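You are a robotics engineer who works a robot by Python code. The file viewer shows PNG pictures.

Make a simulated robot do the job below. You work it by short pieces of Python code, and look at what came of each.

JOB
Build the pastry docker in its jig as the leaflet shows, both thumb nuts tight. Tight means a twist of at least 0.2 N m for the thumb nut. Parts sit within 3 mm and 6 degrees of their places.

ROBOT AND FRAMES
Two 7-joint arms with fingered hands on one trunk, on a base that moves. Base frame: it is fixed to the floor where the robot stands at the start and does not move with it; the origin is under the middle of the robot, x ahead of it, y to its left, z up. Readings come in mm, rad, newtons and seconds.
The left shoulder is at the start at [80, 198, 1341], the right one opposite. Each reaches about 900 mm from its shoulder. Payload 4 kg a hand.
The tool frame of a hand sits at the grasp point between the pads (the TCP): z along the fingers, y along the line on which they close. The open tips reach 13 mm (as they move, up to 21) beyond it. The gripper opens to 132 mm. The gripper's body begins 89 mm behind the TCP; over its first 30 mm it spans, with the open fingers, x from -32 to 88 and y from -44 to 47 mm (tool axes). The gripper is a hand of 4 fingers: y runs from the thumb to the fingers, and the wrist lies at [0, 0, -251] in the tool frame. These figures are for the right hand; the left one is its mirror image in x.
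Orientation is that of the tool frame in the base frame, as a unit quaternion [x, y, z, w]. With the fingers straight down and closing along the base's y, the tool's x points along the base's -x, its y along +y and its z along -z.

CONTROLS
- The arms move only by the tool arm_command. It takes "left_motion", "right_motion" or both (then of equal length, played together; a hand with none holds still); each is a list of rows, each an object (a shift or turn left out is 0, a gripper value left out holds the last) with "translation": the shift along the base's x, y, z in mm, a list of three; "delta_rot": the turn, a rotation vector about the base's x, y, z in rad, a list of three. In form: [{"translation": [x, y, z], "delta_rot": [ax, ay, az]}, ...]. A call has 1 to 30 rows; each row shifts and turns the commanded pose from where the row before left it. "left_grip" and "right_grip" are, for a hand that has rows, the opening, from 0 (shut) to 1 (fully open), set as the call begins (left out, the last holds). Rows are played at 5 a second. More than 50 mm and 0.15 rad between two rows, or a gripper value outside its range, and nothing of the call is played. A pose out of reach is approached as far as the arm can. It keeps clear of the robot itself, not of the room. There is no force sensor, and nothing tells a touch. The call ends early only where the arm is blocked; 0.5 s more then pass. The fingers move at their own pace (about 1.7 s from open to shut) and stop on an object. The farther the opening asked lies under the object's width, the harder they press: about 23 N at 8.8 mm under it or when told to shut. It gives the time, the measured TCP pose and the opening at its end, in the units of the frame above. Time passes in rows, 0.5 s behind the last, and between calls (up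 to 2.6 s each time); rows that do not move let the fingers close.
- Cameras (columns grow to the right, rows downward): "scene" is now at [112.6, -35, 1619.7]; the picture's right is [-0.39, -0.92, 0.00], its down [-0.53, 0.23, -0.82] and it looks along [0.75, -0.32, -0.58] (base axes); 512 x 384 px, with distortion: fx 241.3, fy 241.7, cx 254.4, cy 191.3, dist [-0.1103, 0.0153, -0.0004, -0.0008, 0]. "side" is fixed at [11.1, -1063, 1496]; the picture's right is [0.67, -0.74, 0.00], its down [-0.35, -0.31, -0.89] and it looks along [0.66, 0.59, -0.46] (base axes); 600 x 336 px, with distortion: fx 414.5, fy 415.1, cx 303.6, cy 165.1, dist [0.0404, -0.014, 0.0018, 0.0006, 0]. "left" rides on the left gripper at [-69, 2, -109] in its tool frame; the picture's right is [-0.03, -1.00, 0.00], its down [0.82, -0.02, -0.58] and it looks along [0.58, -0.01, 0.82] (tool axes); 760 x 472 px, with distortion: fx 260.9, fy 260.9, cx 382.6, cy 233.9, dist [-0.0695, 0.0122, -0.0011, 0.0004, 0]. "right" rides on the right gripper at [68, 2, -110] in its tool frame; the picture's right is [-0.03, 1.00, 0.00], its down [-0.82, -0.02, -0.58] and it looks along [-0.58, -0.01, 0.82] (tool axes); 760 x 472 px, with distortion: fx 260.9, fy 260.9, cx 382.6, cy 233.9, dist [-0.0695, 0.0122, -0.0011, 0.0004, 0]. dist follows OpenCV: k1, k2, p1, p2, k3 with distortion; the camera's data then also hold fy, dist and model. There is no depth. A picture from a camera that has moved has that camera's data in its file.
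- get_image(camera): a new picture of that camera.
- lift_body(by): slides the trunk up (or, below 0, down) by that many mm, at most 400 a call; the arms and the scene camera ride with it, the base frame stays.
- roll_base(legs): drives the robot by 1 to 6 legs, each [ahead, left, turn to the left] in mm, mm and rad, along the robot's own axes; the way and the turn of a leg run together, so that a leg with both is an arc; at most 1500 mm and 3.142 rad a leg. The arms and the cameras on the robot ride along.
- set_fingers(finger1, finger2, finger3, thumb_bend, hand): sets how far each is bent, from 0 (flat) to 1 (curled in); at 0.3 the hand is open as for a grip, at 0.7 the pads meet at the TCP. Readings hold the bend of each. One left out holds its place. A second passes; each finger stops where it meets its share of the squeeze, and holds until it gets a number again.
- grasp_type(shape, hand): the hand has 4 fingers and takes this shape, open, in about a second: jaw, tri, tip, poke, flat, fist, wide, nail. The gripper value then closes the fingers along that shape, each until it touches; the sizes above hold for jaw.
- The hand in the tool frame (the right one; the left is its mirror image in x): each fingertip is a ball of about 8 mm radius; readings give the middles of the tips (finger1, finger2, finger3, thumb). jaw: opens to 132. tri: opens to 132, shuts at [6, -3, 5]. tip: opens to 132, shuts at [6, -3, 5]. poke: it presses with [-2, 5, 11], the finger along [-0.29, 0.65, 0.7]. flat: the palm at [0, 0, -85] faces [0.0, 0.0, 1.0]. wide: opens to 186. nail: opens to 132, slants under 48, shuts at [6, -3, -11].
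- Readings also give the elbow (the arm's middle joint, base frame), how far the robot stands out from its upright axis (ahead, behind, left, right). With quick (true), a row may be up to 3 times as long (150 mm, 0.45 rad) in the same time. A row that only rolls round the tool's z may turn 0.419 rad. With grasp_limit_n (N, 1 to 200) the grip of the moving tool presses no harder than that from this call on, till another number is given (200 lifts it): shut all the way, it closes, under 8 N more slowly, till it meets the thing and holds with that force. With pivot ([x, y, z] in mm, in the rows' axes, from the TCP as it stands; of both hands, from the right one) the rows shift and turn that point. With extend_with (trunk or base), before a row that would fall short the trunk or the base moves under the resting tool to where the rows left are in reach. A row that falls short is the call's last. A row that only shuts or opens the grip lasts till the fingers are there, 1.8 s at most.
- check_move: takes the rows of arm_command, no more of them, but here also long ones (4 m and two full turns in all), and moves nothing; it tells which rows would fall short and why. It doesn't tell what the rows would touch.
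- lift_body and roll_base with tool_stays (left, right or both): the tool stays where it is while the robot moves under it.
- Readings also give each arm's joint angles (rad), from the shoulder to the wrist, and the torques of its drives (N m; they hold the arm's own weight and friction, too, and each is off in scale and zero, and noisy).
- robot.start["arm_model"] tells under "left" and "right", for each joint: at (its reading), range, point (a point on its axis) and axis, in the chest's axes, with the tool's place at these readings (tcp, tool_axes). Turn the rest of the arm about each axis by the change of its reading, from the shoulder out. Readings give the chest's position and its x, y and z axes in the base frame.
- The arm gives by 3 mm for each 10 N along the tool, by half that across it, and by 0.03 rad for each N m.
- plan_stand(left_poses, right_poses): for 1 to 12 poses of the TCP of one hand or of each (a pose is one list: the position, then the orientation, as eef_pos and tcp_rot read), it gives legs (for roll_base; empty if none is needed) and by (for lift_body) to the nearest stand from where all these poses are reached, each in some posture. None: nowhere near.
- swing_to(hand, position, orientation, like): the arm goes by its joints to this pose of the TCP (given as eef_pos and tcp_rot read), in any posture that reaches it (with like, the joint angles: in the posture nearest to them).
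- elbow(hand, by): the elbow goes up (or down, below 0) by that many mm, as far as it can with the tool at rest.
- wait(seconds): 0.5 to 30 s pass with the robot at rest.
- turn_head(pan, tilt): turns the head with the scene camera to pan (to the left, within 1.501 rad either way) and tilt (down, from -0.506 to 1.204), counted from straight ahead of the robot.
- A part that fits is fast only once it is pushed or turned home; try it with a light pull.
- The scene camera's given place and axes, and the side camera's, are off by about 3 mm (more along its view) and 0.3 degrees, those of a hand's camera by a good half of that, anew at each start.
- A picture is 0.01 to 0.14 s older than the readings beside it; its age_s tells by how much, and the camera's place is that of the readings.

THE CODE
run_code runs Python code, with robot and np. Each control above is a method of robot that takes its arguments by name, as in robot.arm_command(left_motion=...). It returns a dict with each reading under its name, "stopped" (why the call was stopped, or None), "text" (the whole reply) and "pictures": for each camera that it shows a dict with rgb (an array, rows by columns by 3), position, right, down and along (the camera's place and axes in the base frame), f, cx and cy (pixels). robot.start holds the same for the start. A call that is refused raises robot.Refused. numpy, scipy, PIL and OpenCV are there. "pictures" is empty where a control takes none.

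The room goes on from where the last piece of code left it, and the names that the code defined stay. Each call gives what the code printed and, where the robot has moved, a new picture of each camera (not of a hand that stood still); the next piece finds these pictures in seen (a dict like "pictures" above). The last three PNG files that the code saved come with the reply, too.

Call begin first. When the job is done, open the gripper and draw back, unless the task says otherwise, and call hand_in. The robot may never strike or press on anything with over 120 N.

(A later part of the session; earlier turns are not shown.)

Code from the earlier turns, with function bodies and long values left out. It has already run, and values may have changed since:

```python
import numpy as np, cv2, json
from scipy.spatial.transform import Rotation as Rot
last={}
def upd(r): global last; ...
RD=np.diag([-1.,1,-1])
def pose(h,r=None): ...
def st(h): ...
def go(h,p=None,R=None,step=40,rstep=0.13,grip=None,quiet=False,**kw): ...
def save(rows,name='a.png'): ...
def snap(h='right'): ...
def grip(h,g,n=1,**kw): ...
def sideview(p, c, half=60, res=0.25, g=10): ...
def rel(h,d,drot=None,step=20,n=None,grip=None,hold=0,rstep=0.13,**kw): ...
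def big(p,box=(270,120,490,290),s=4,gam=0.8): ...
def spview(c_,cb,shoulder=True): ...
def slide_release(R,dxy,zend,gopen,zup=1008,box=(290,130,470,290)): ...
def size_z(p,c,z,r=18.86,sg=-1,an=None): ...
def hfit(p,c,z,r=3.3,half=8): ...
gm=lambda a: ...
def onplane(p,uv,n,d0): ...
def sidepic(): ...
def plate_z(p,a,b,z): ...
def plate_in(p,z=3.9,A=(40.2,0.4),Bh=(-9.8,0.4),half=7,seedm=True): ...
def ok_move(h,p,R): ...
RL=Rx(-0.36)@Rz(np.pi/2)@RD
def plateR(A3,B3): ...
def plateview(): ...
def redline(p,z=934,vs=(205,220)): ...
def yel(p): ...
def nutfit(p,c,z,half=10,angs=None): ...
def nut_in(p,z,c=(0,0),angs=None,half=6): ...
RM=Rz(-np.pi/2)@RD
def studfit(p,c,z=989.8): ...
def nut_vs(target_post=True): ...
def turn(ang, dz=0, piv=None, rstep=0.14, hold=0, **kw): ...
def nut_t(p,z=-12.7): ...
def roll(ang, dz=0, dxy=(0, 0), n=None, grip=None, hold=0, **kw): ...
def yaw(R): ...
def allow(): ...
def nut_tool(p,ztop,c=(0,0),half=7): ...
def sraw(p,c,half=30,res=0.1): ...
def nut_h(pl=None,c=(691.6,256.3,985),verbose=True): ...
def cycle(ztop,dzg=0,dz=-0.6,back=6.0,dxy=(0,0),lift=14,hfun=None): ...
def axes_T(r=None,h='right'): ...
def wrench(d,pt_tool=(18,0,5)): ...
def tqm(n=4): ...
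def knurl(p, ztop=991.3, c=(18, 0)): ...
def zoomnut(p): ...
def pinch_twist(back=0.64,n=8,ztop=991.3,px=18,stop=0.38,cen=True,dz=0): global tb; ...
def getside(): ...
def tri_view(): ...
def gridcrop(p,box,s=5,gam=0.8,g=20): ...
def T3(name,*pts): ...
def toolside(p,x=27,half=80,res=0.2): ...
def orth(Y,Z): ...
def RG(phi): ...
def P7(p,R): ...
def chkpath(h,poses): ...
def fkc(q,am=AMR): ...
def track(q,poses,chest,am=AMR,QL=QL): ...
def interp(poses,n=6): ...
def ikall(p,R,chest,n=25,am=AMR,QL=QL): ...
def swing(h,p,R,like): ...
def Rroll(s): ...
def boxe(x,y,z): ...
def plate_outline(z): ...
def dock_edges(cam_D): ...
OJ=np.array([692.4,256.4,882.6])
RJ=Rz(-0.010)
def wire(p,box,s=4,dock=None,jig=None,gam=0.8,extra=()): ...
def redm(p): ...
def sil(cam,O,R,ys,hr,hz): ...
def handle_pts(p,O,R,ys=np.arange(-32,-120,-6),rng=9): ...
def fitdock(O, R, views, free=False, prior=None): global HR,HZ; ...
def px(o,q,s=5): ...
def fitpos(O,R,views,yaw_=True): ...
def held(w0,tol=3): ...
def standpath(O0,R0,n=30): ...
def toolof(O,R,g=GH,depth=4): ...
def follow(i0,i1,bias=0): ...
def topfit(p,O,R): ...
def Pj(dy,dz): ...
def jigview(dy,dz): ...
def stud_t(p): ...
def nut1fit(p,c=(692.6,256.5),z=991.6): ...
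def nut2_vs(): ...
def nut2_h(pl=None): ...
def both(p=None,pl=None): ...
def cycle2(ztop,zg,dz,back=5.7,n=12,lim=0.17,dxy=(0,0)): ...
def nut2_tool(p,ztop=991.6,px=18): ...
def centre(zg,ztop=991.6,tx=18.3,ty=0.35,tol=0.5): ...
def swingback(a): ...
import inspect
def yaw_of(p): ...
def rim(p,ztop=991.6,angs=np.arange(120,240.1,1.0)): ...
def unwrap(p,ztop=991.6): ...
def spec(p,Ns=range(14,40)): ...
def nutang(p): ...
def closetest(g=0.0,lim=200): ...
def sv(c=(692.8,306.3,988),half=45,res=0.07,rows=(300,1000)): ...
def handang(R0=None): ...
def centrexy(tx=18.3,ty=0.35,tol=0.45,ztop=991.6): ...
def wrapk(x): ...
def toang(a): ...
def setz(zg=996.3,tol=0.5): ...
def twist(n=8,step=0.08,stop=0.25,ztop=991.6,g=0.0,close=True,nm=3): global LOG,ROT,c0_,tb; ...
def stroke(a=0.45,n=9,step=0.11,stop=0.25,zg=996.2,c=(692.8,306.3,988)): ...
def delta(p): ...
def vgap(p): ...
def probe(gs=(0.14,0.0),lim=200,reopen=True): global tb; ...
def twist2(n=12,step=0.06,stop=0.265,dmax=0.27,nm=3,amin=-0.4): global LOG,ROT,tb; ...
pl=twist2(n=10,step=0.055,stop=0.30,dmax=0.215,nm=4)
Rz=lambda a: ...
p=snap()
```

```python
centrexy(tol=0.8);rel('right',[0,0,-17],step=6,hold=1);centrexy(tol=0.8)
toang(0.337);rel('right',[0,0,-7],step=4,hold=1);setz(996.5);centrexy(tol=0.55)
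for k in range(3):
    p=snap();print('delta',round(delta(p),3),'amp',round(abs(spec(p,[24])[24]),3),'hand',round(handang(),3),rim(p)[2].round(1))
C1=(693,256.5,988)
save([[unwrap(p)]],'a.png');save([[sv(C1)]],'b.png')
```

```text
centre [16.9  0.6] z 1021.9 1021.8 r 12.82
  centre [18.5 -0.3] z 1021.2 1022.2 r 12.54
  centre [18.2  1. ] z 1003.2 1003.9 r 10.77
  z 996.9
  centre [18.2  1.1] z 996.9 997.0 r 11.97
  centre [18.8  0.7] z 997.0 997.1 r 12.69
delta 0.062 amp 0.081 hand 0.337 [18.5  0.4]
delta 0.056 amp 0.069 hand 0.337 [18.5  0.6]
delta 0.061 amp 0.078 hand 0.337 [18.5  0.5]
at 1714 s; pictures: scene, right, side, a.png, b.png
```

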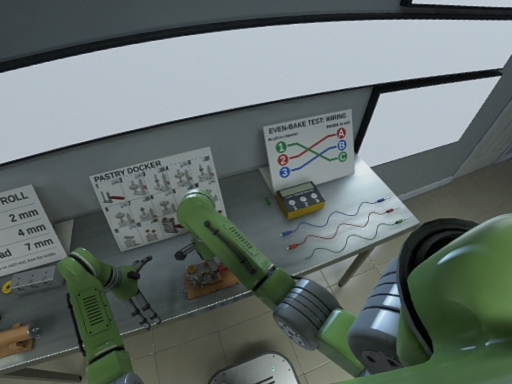

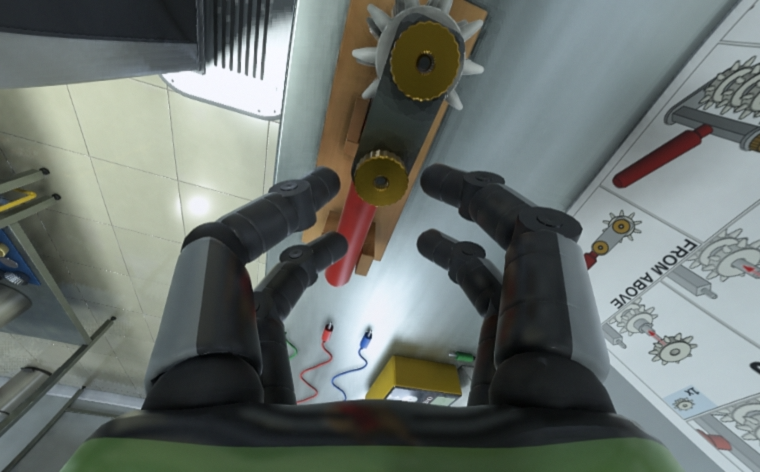

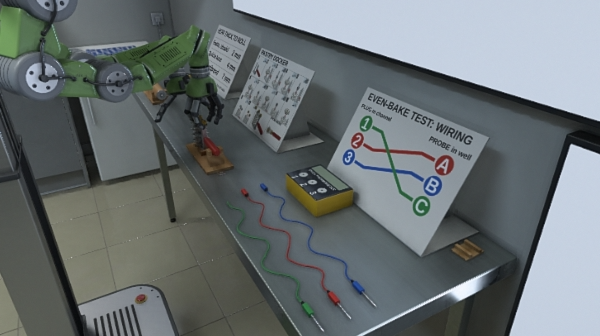

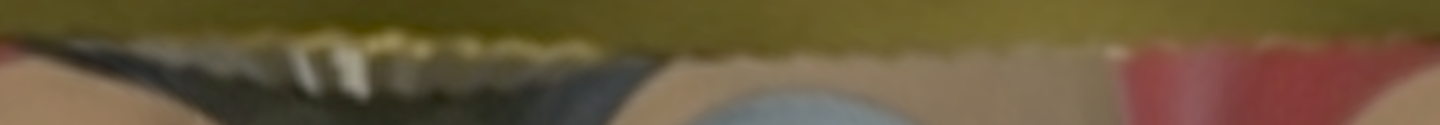

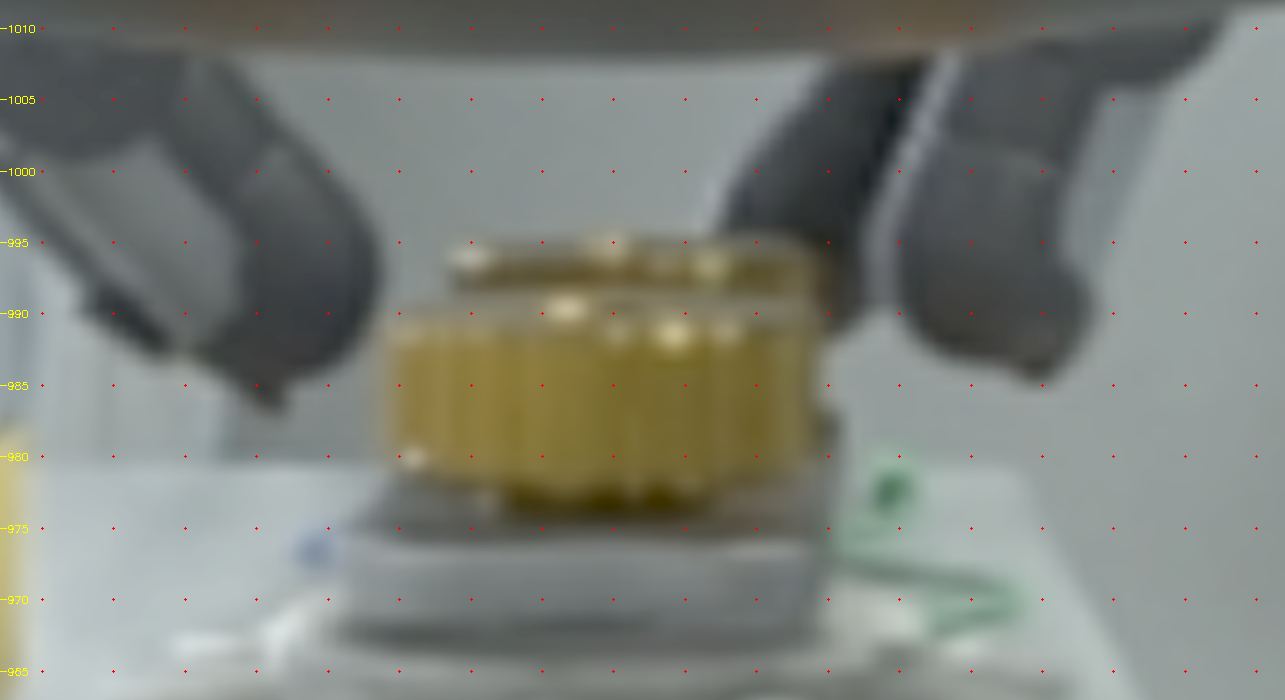

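```python
yel_old=yel
def yel(p): return -p['rgb'][...,2].astype(np.float32)
for k in range(3):
    p=snap();print('delta',round(delta(p),3),'amp',round(abs(spec(p,[24])[24]),3),rim(p)[2].round(2),nut2_tool(p)[:3])
print('nut2 log check',[round(delta(x),3) for x in LOG[:4]],[rim(x)[2].round(1) for x in LOG[:2]],vgap(LOG[0]))
save([[unwrap(p)]],'a.png');save([[zoomnut(p)]],'b.png')
```

```text
delta -0.009 amp 0.076 [18.58  1.21] (array([18.6 ,  0.85]), array([18.7 ,  1.17]), np.float64(12.4))
delta -0.016 amp 0.078 [18.58  1.23] (array([18.57,  0.91]), array([18.73,  1.18]), np.float64(12.43))
delta -0.006 amp 0.074 [18.57  1.24] (array([18.59,  0.81]), array([18.69,  1.16]), np.float64(12.4))
nut2 log check [-0.048, 0.06, -0.103, 0.038] [array([17.1, -0.4]), array([17.6, -0.3])] (-8.4, 9.4)
at 1714 s; pictures: a.png, b.png
```

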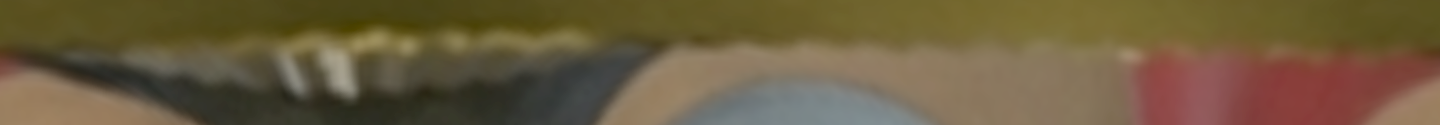

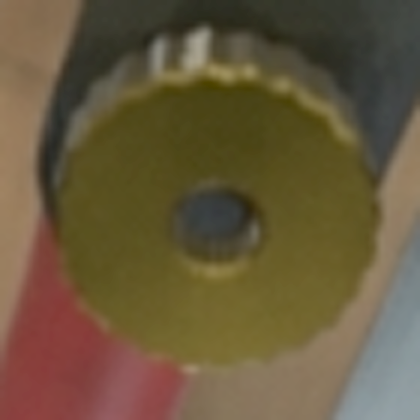

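```python
exec(inspect.getsource(vgap).replace('yel(p)','yel_old(p)'))
centrexy(tol=0.5)
ims=probe(gs=(0.14,0.0));save([ims],'a.png');print(handang())
```

```text
centre [18.7  1. ] z 997.0 997.1 r 12.45
  centre [18.2  0.1] z 997.2 996.9 r 12.55
open c [18.1  0.3] delta -0.01 z 997.0 997.3
g 0.14 gap 35.2 free 31.6 vgap (-9.8, 12.1) c [17.8  1.4] F,M [ 1.42  0.87 -0.49 -0.02] delta 0.017
g 0.0 gap 33.1 free 10.1 vgap (-7.6, 10.4) c [17.5  1.6] F,M [ 1.24  0.82  0.77 -0.01] delta 0.007
0.33463086863016933
at 1722 s; pictures: scene, side, a.png
```

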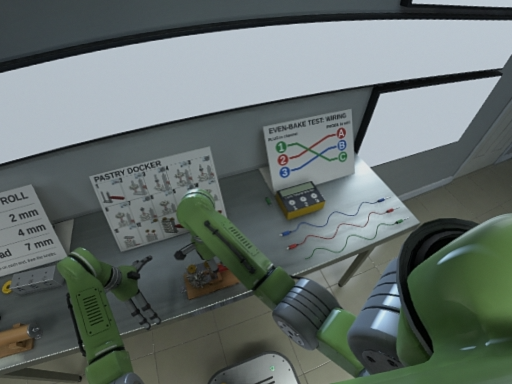

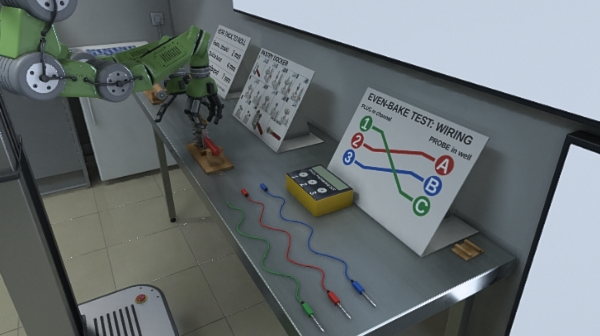

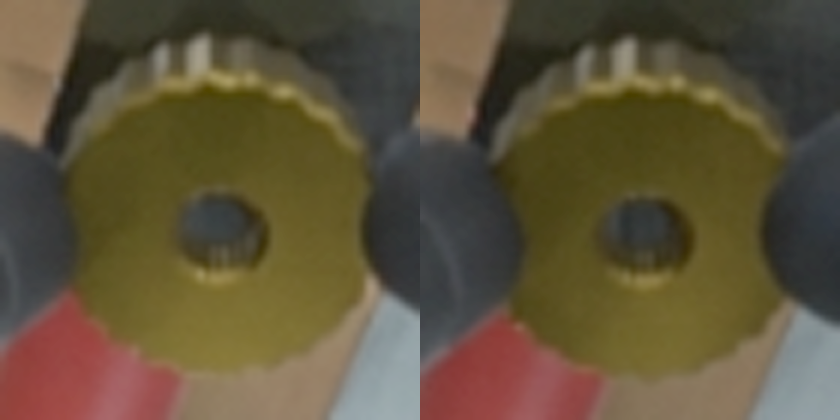

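```python
setz(996.6);centrexy(tol=0.55);print('delta',delta(snap()))
ROT=0
pl=twist2(n=11,step=0.05,stop=0.275,dmax=0.2,nm=4)
save([[sideview(pl,C1,45,0.12,5)[150:600],sv(C1,res=0.12,rows=(150,600))]],'b.png')
```

```text
z 997.1
  centre [18.2  0.1] z 997.2 996.9 r 12.59
delta -0.010955740633437768
closed [18.2  0.6] [ 0.58  0.08  0.67 -0.04] delta 0.039 vgap (-8.7, 9.6)
0 hand 0.29 delta 0.086 nut 0.001 F,M [ 0.33 -0.07  1.28  0.06] dc [-0.2 -0.1] vgap (-8.6, 9.6) z 996.5
1 hand 0.24 delta 0.145 nut -0.012 F,M [-0.24 -0.63  1.81  0.15] dc [0.3 0.1] vgap (-8.6, 9.6) z 996.3
2 hand 0.19 delta 0.113 nut 0.068 F,M [-0.1   0.15  1.67  0.23] dc [-0.1 -0.2] vgap (-8.8, 9.5) z 996.4
3 hand 0.15 delta 0.145 nut 0.078 F,M [-0.52 -0.1   1.49  0.29] dc [-0.  -0.3] vgap (-8.9, 9.4) z 995.8
4 hand 0.1 delta 0.177 nut 0.099 F,M [-0.68 -0.2   1.18  0.38] dc [-0.5 -0.1] vgap (-9.1, 9.6) z 997.4
open [-0.07 -0.04 -0.11 -0.  ] [0.24 0.13] ROT 0.099
at 1741 s; pictures: scene, right, side, a.png, b.png
```

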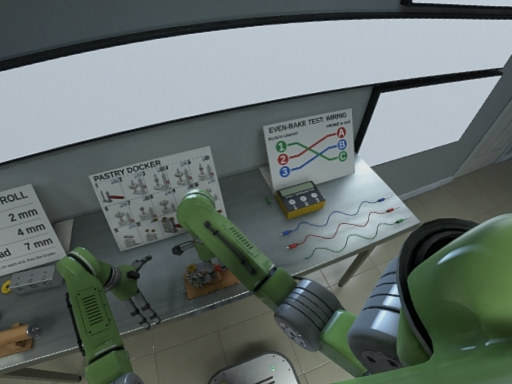

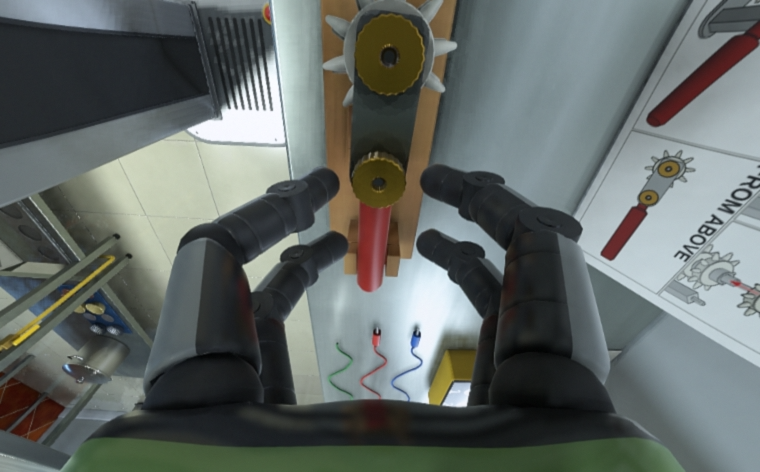

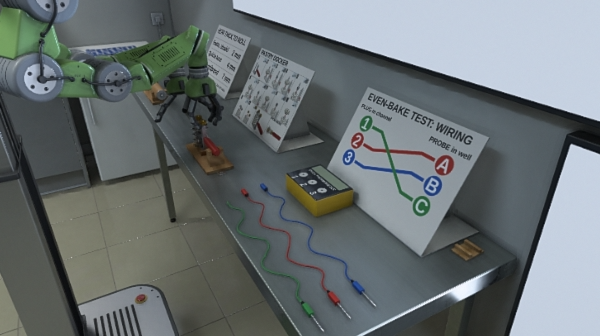

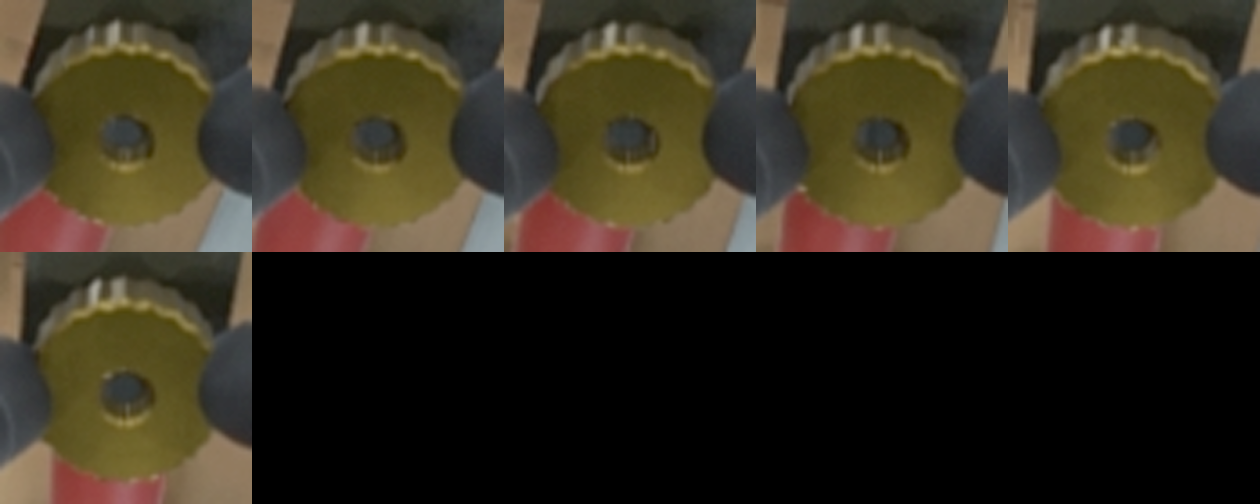

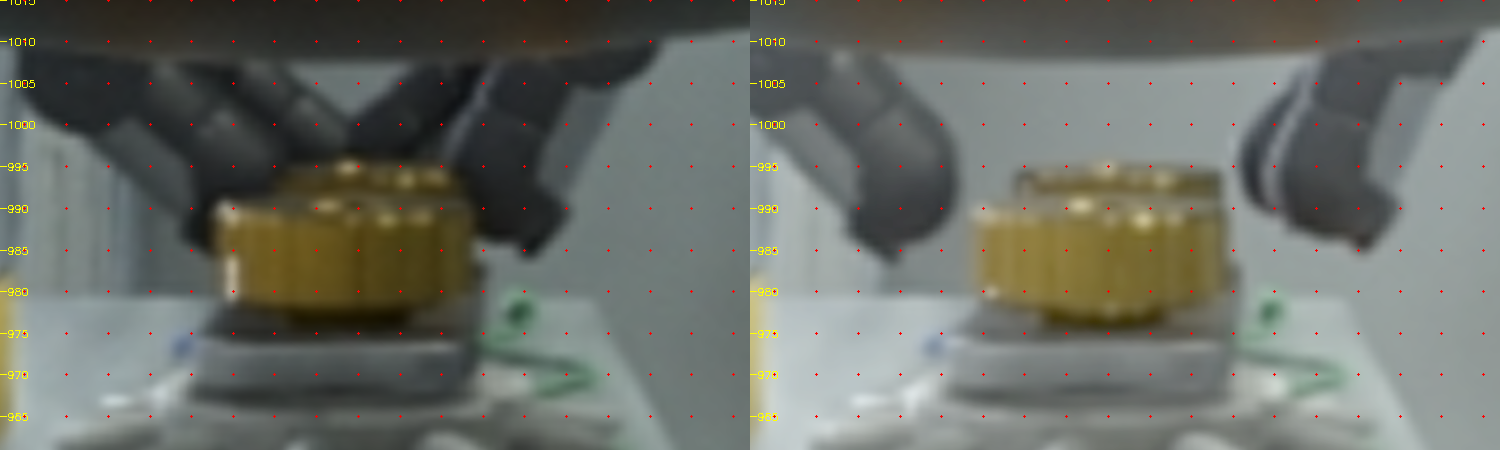

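```python
yel=yel_old
rel('right',[0,0,50],step=10,hold=1)
go('right',(692.6,225,1060),RM,step=20);p=snap();pl=snap('left')
print('nut1',nut1fit(p),'nut2',nut1fit(p,(693.3,306)))
a=wire(p,(290,0,470,290),3,dock=(OJ,RJ),jig=(OJ,RJ));b=big(p,(290,0,470,290),3,0.8)
save([[a,b]],'a.png')
a=wire(pl,(300,200,470,400),4,dock=(OJ,RJ),jig=(OJ,RJ));b=big(pl,(300,200,470,400),4,0.8)
save([[a[::-1,::-1],b[::-1,::-1]]],'b.png')
```

```text
right T [ 692.28  225.91 1058.3 ] z [ 0.  0. -1.] y [ 1.   -0.01  0.  ] w 38.3 q [-0.442, -0.442, 1.614, 0.77, 0.998, -2.515, 1.435] chest 1418.1
nut1 (array([692.87, 257.03]), np.float64(12.7), 0.06) nut2 (array([693.98, 307.15]), np.float64(12.67), 0.05)
at 1743 s; pictures: scene, right, side, a.png, b.png
```

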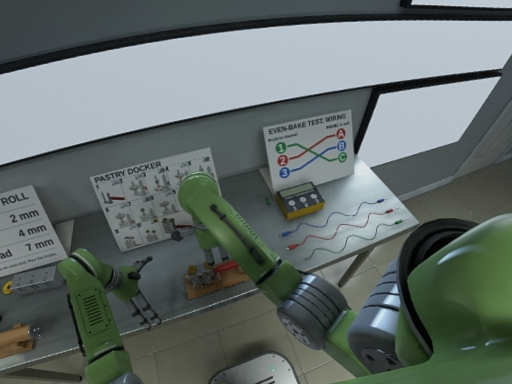

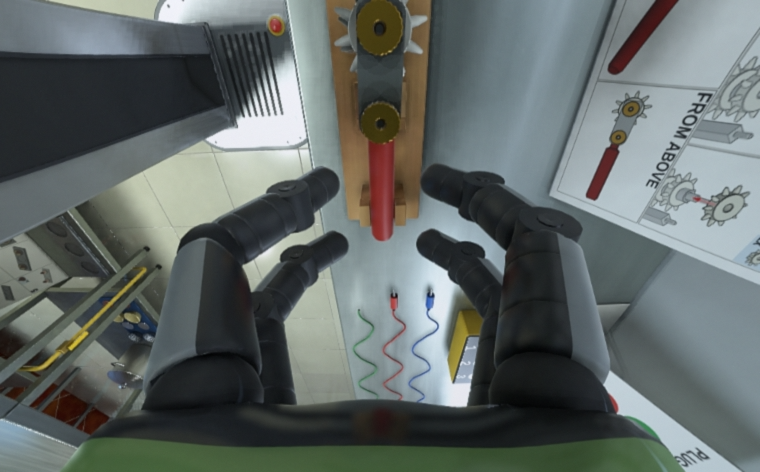

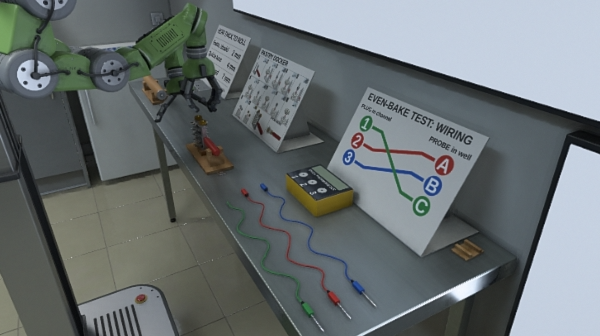

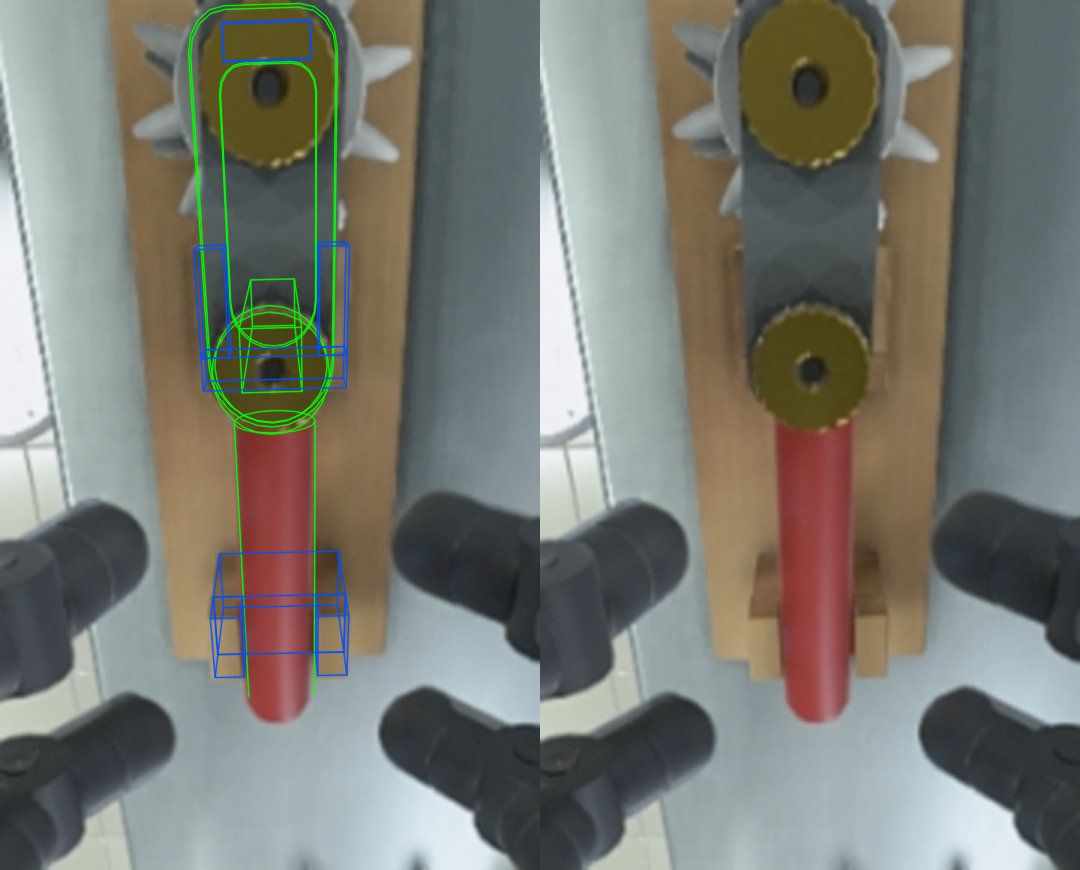

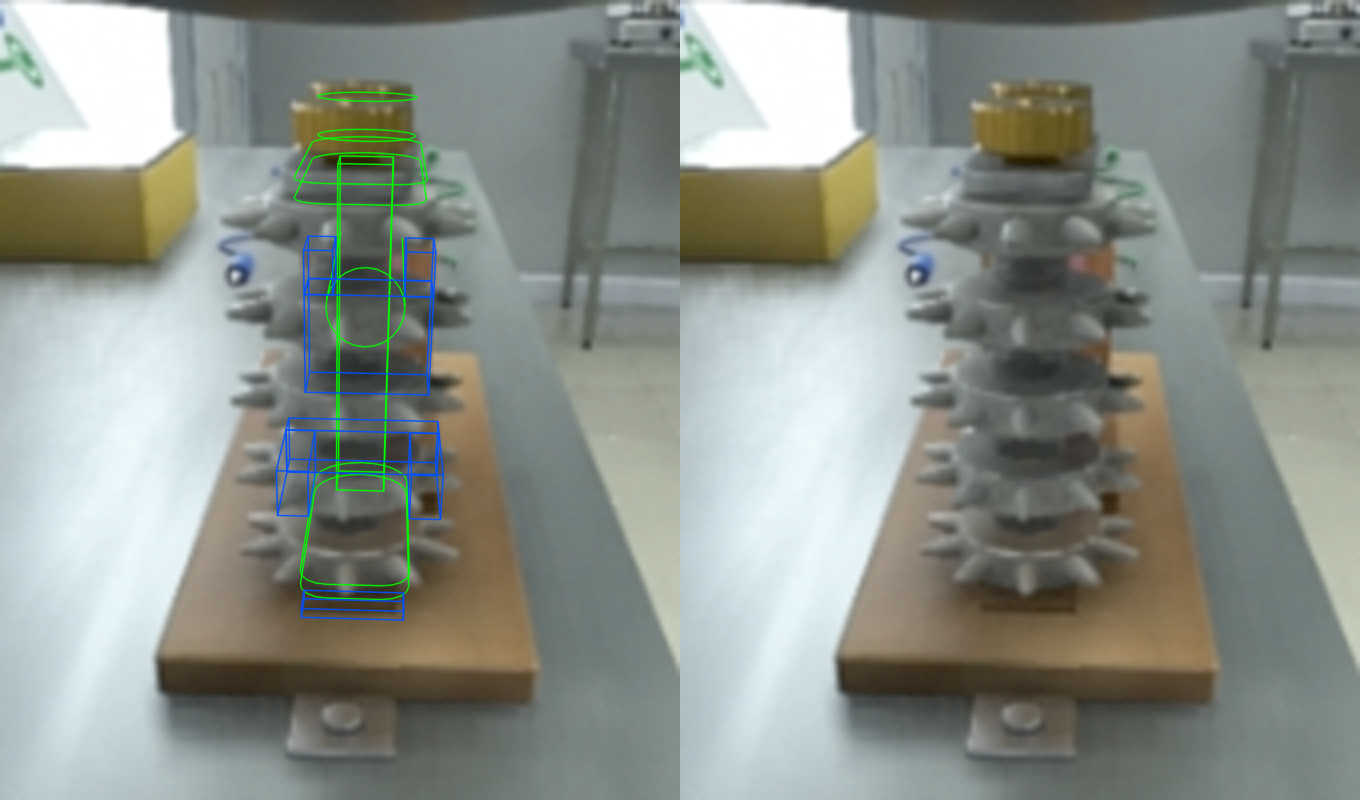

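```python
for tgt in [(690,480,1040),(620,560,1080)]:
    if ok_move('left',tgt,RL): go('left',tgt,RL,step=25)
go('right',(680,250,1090),RM,step=25)
Rv=Rot.from_rotvec([0,-0.45,0]).as_matrix()@RD
print(Rv[:,2])
chkpath('right',[((640,250,1090),RD),((600,250,1040),Rv)]);None
```

```text
left T [ 691.44  477.08 1040.7 ] z [ 0.   -0.36 -0.93] y [-1.   -0.01 -0.  ] w 184.0 q [0.318, -0.565, 1.55, 0.89, 2.48, 2.571, -1.216] chest 1423.4
left hand would fall short: row 2, 3 (row 2: joint 3, 6 at its end (1 is at the shoulder); short by 5.0 mm and 0.0 rad; no clear posture reaches the last pose from here; it does with the base -71.0 mm ahead and 71.0 to the left; it does with the tool turned by [-0.157, -0.471, 0.175] rad about the base axes; with extend_with the robot looks for a place from which the rows are in reach)
right T [ 679.16  249.63 1092.4 ] z [-0. -0. -1.] y [ 1.  0. -0.] w 38.3 q [-0.51, -0.417, 1.653, 0.768, 1.122, -2.67, 1.621] chest 1423.9
[ 0.43  0.   -0.9 ]
9 every row is in reach
right fingertips at the last pose, as now bent (base frame): [[643.0, 82.0, 1026.0], [674.0, 72.0, 1042.0], [658.0, 23.0, 1042.0], [627.0, 33.0, 1026.0]]
at 1746 s; pictures: scene, right, left, side
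```

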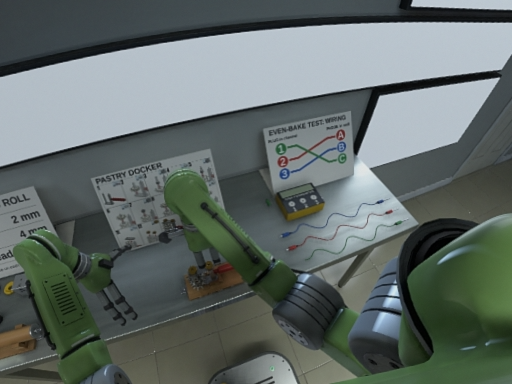

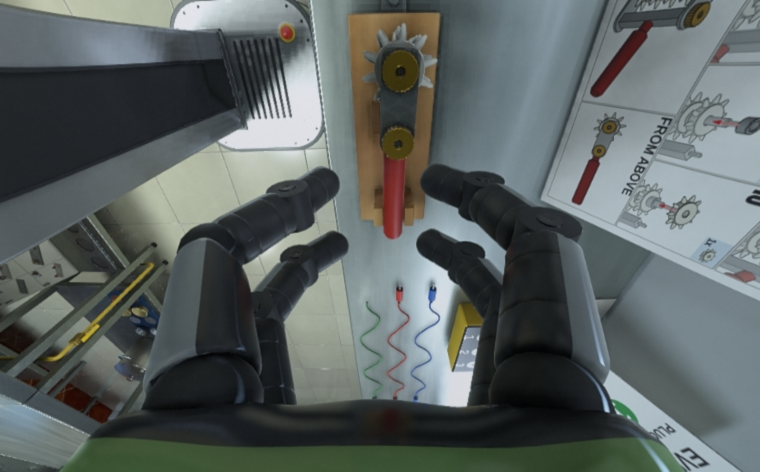

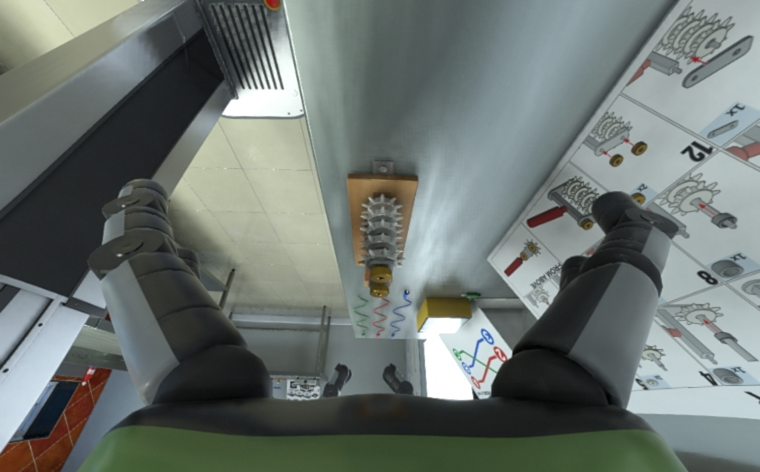

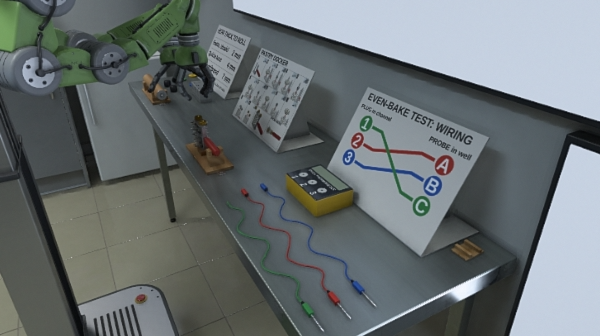

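```python
go('right',(640,250,1090),RD,step=25);go('right',(620,250,1075),Rv,step=25)
print(last['robot x, y, heading'])
r=upd(robot.roll_base(legs=[[-120,0,0]]));print(r['stopped'],last['robot x, y, heading']);st('right');st('left')
Rv2=Rot.from_rotvec([0,-0.65,0]).as_matrix()@RD
if ok_move('right',(590,250,985),Rv2): go('right',(590,250,985),Rv2,step=20)
p=snap();save([[big(p,(230,20,530,260),4,0.8)]],'a.png')
```

```text
right T [ 641.5   249.46 1088.4 ] z [ 0.  0. -1.] y [0. 1. 0.] w 38.3 q [-0.564, -0.553, 1.623, 0.995, 1.312, -2.88, 0.298] chest 1419.2
right T [ 618.33  250.92 1075.2 ] z [ 0.43  0.   -0.9 ] y [0. 1. 0.] w 38.3 q [-0.831, -0.756, 1.22, 1.73, 0.55, -2.367, -0.012] chest 1410.1
[317.6, 169.7, -0.322]
None [202.6, 202.8, -0.32]
right T [ 495.82  251.23 1077.1 ] z [ 0.43 -0.   -0.9 ] y [0. 1. 0.] w 38.3 q [-0.829, -0.756, 1.222, 1.728, 0.553, -2.37, -0.01] chest 1409.3
left T [ 569.29  478.55 1041.6 ] z [ 0.01 -0.36 -0.93] y [-1. -0. -0.] w 184.0 q [0.316, -0.599, 1.669, 0.792, 2.501, 2.543, -1.197] chest 1409.3
right T [593.5  250.37 983.1 ] z [ 0.61 -0.   -0.8 ] y [0. 1. 0.] w 38.3 q [-0.703, -0.541, 0.845, 1.604, 0.099, -1.669, -0.403] chest 1410.2
at 1754 s; pictures: scene, right, left, side, a.png
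```

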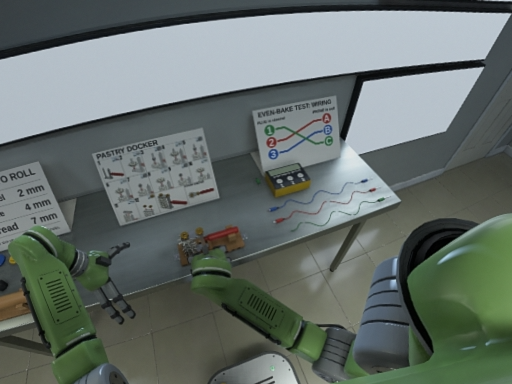

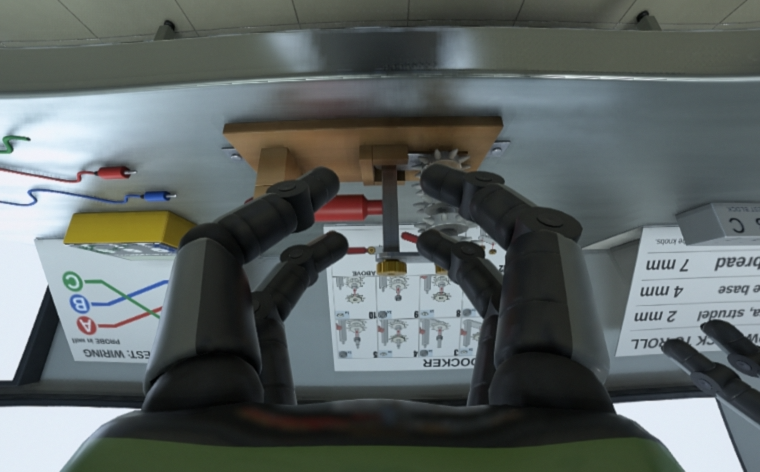

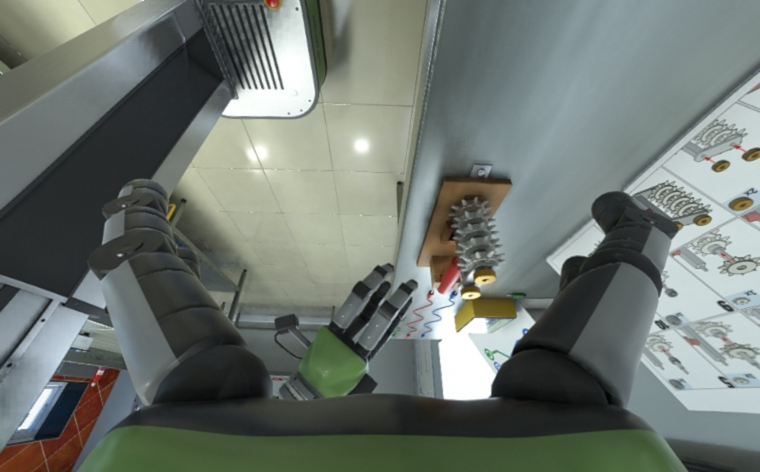

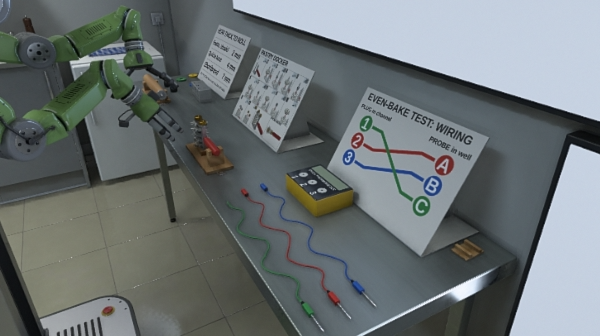

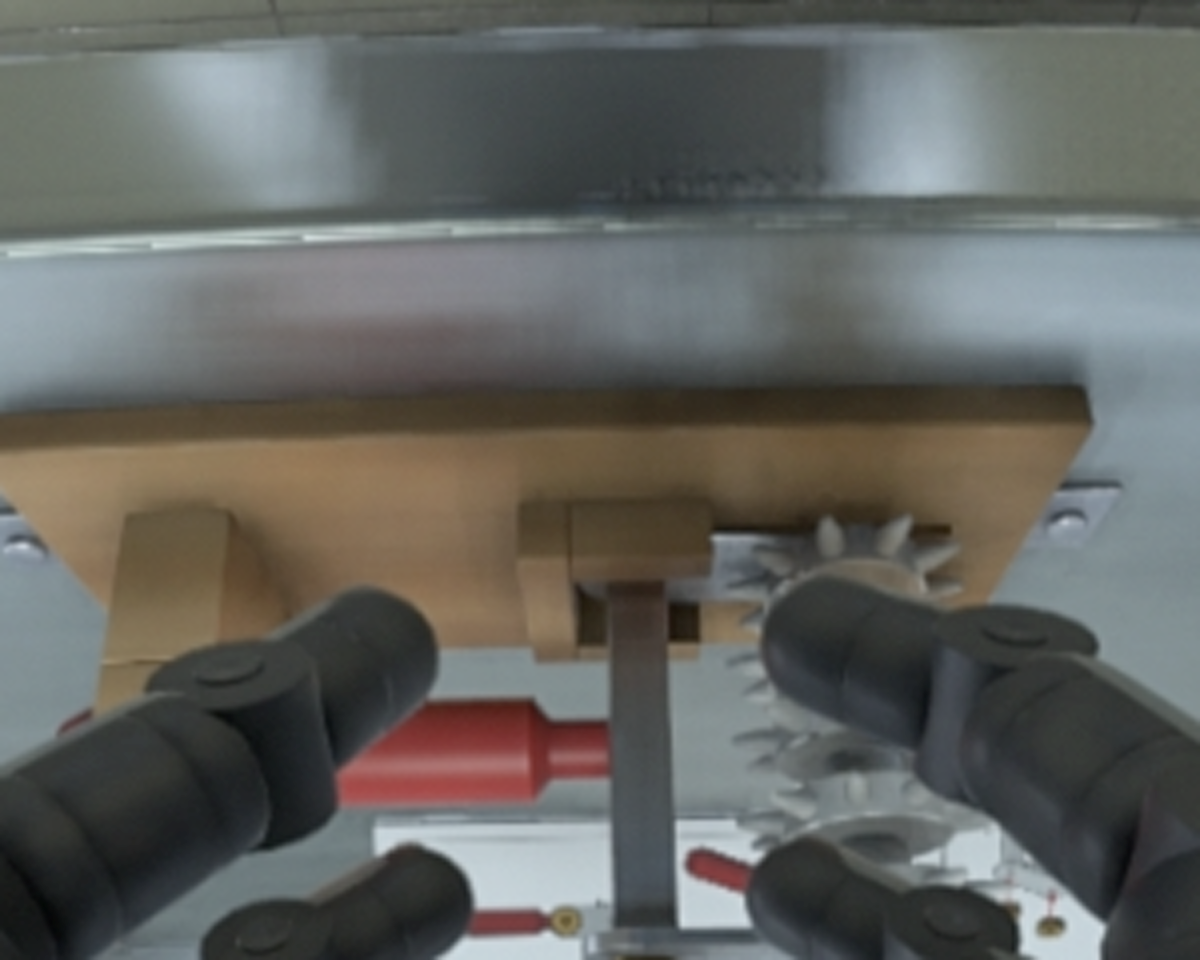

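```python
go('right',(570,265,975),Rv2,step=20);grip('right',1.0,3)
ps=[snap() for _ in range(3)];p=dict(ps[0]);p['rgb']=np.mean([x['rgb'] for x in ps],0).astype(np.uint8)
save([[big(p,(230,90,520,390),4,0.8)[::-1,::-1]]],'a.png')
```

```text
right T [569.18 266.48 974.4 ] z [ 0.6  0.  -0.8] y [-0.01  1.   -0.  ] w 38.3 q [-0.794, -0.574, 0.843, 1.592, 0.051, -1.656, -0.316] chest 1416.3
at 1757 s; pictures: scene, right, side, a.png
```

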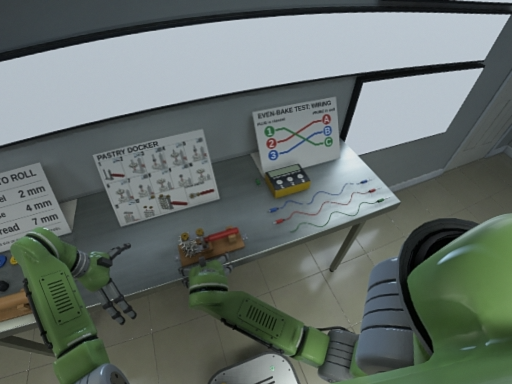

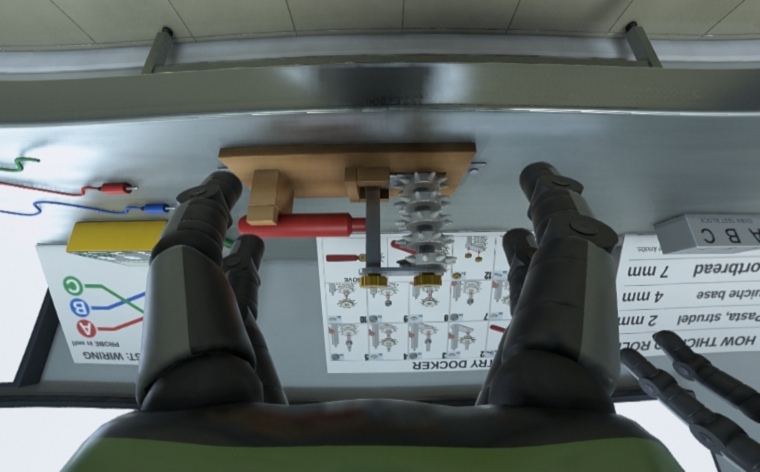

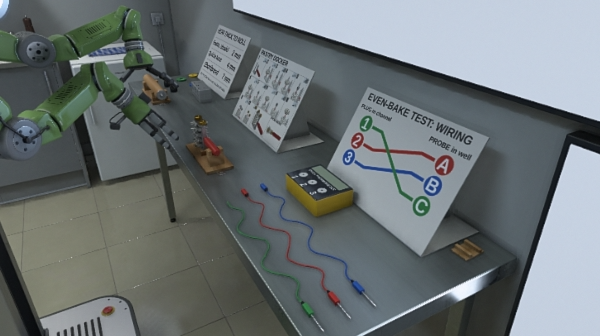

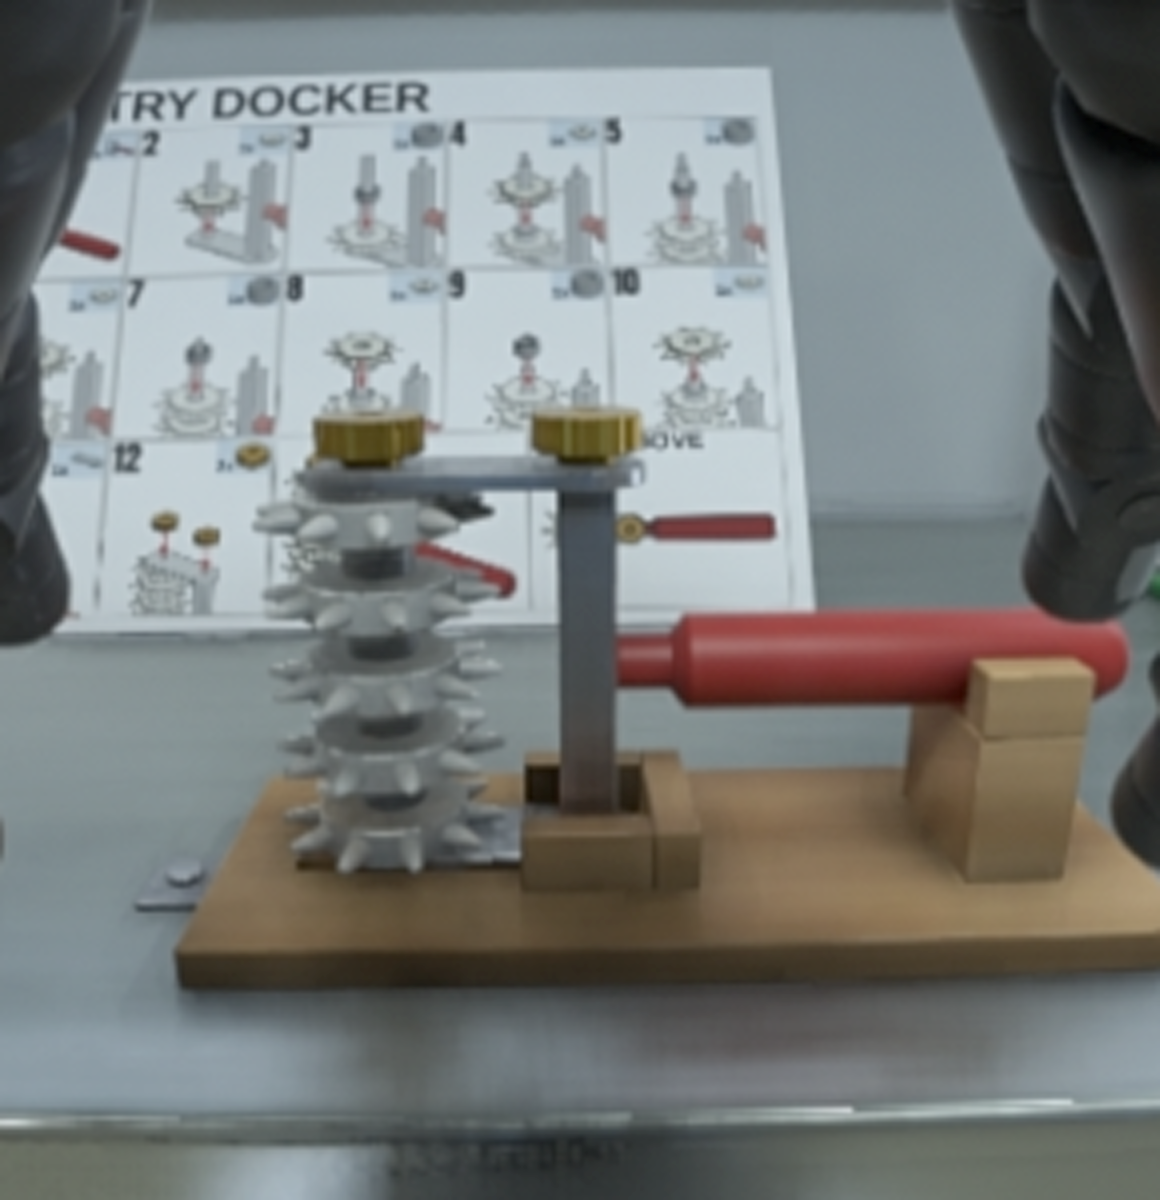

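```python
if ok_move('right',(520,200,1060),Rv): go('right',(520,200,1060),Rv,step=25)
upd(robot.wait(seconds=2));st('right');st('left')
```

```text
right T [ 521.02  198.83 1060.1 ] z [ 0.44 -0.01 -0.9 ] y [ 0.  1. -0.] w 131.3 q [-0.625, -0.833, 1.148, 1.789, 0.476, -2.136, -0.305] chest 1423.4
right T [ 521.02  198.83 1060.1 ] z [ 0.44 -0.01 -0.9 ] y [ 0.  1. -0.] w 131.3 q [-0.625, -0.833, 1.148, 1.789, 0.476, -2.136, -0.305] chest 1423.4
left T [ 570.85  476.96 1040.2 ] z [ 0.   -0.36 -0.93] y [-1.   -0.01 -0.  ] w 184.0 q [0.316, -0.592, 1.621, 0.812, 2.529, 2.501, -1.173] chest 1423.4
at 1761 s; pictures: scene, right, side
```

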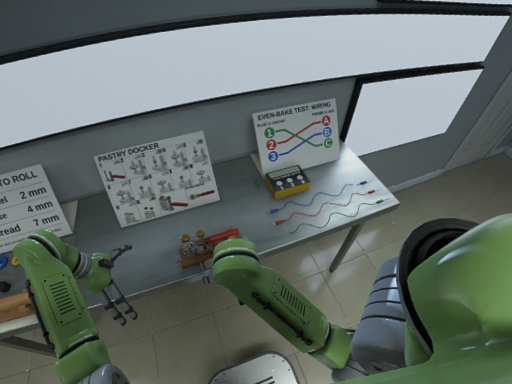

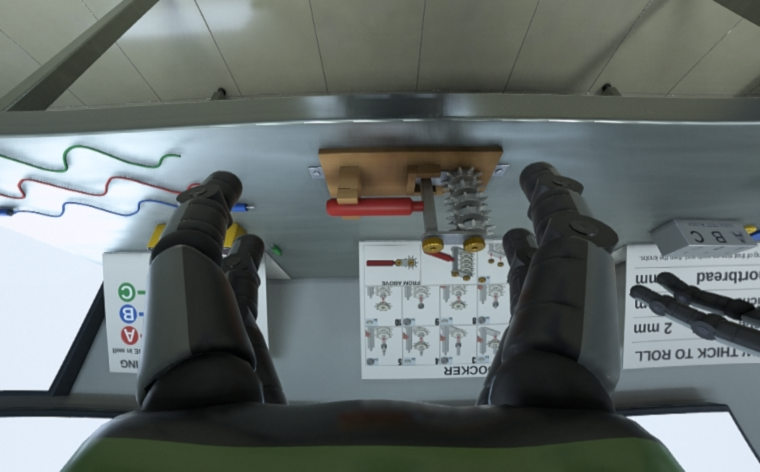

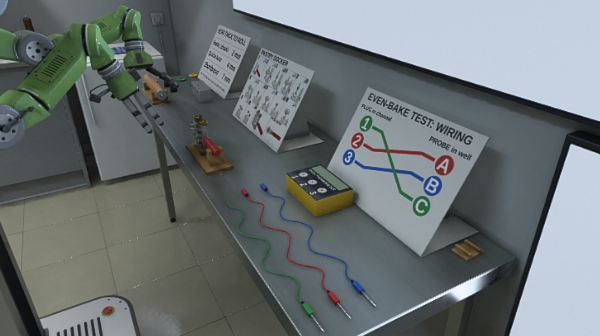

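Request:
hand_in()

```text
Handed in.
```

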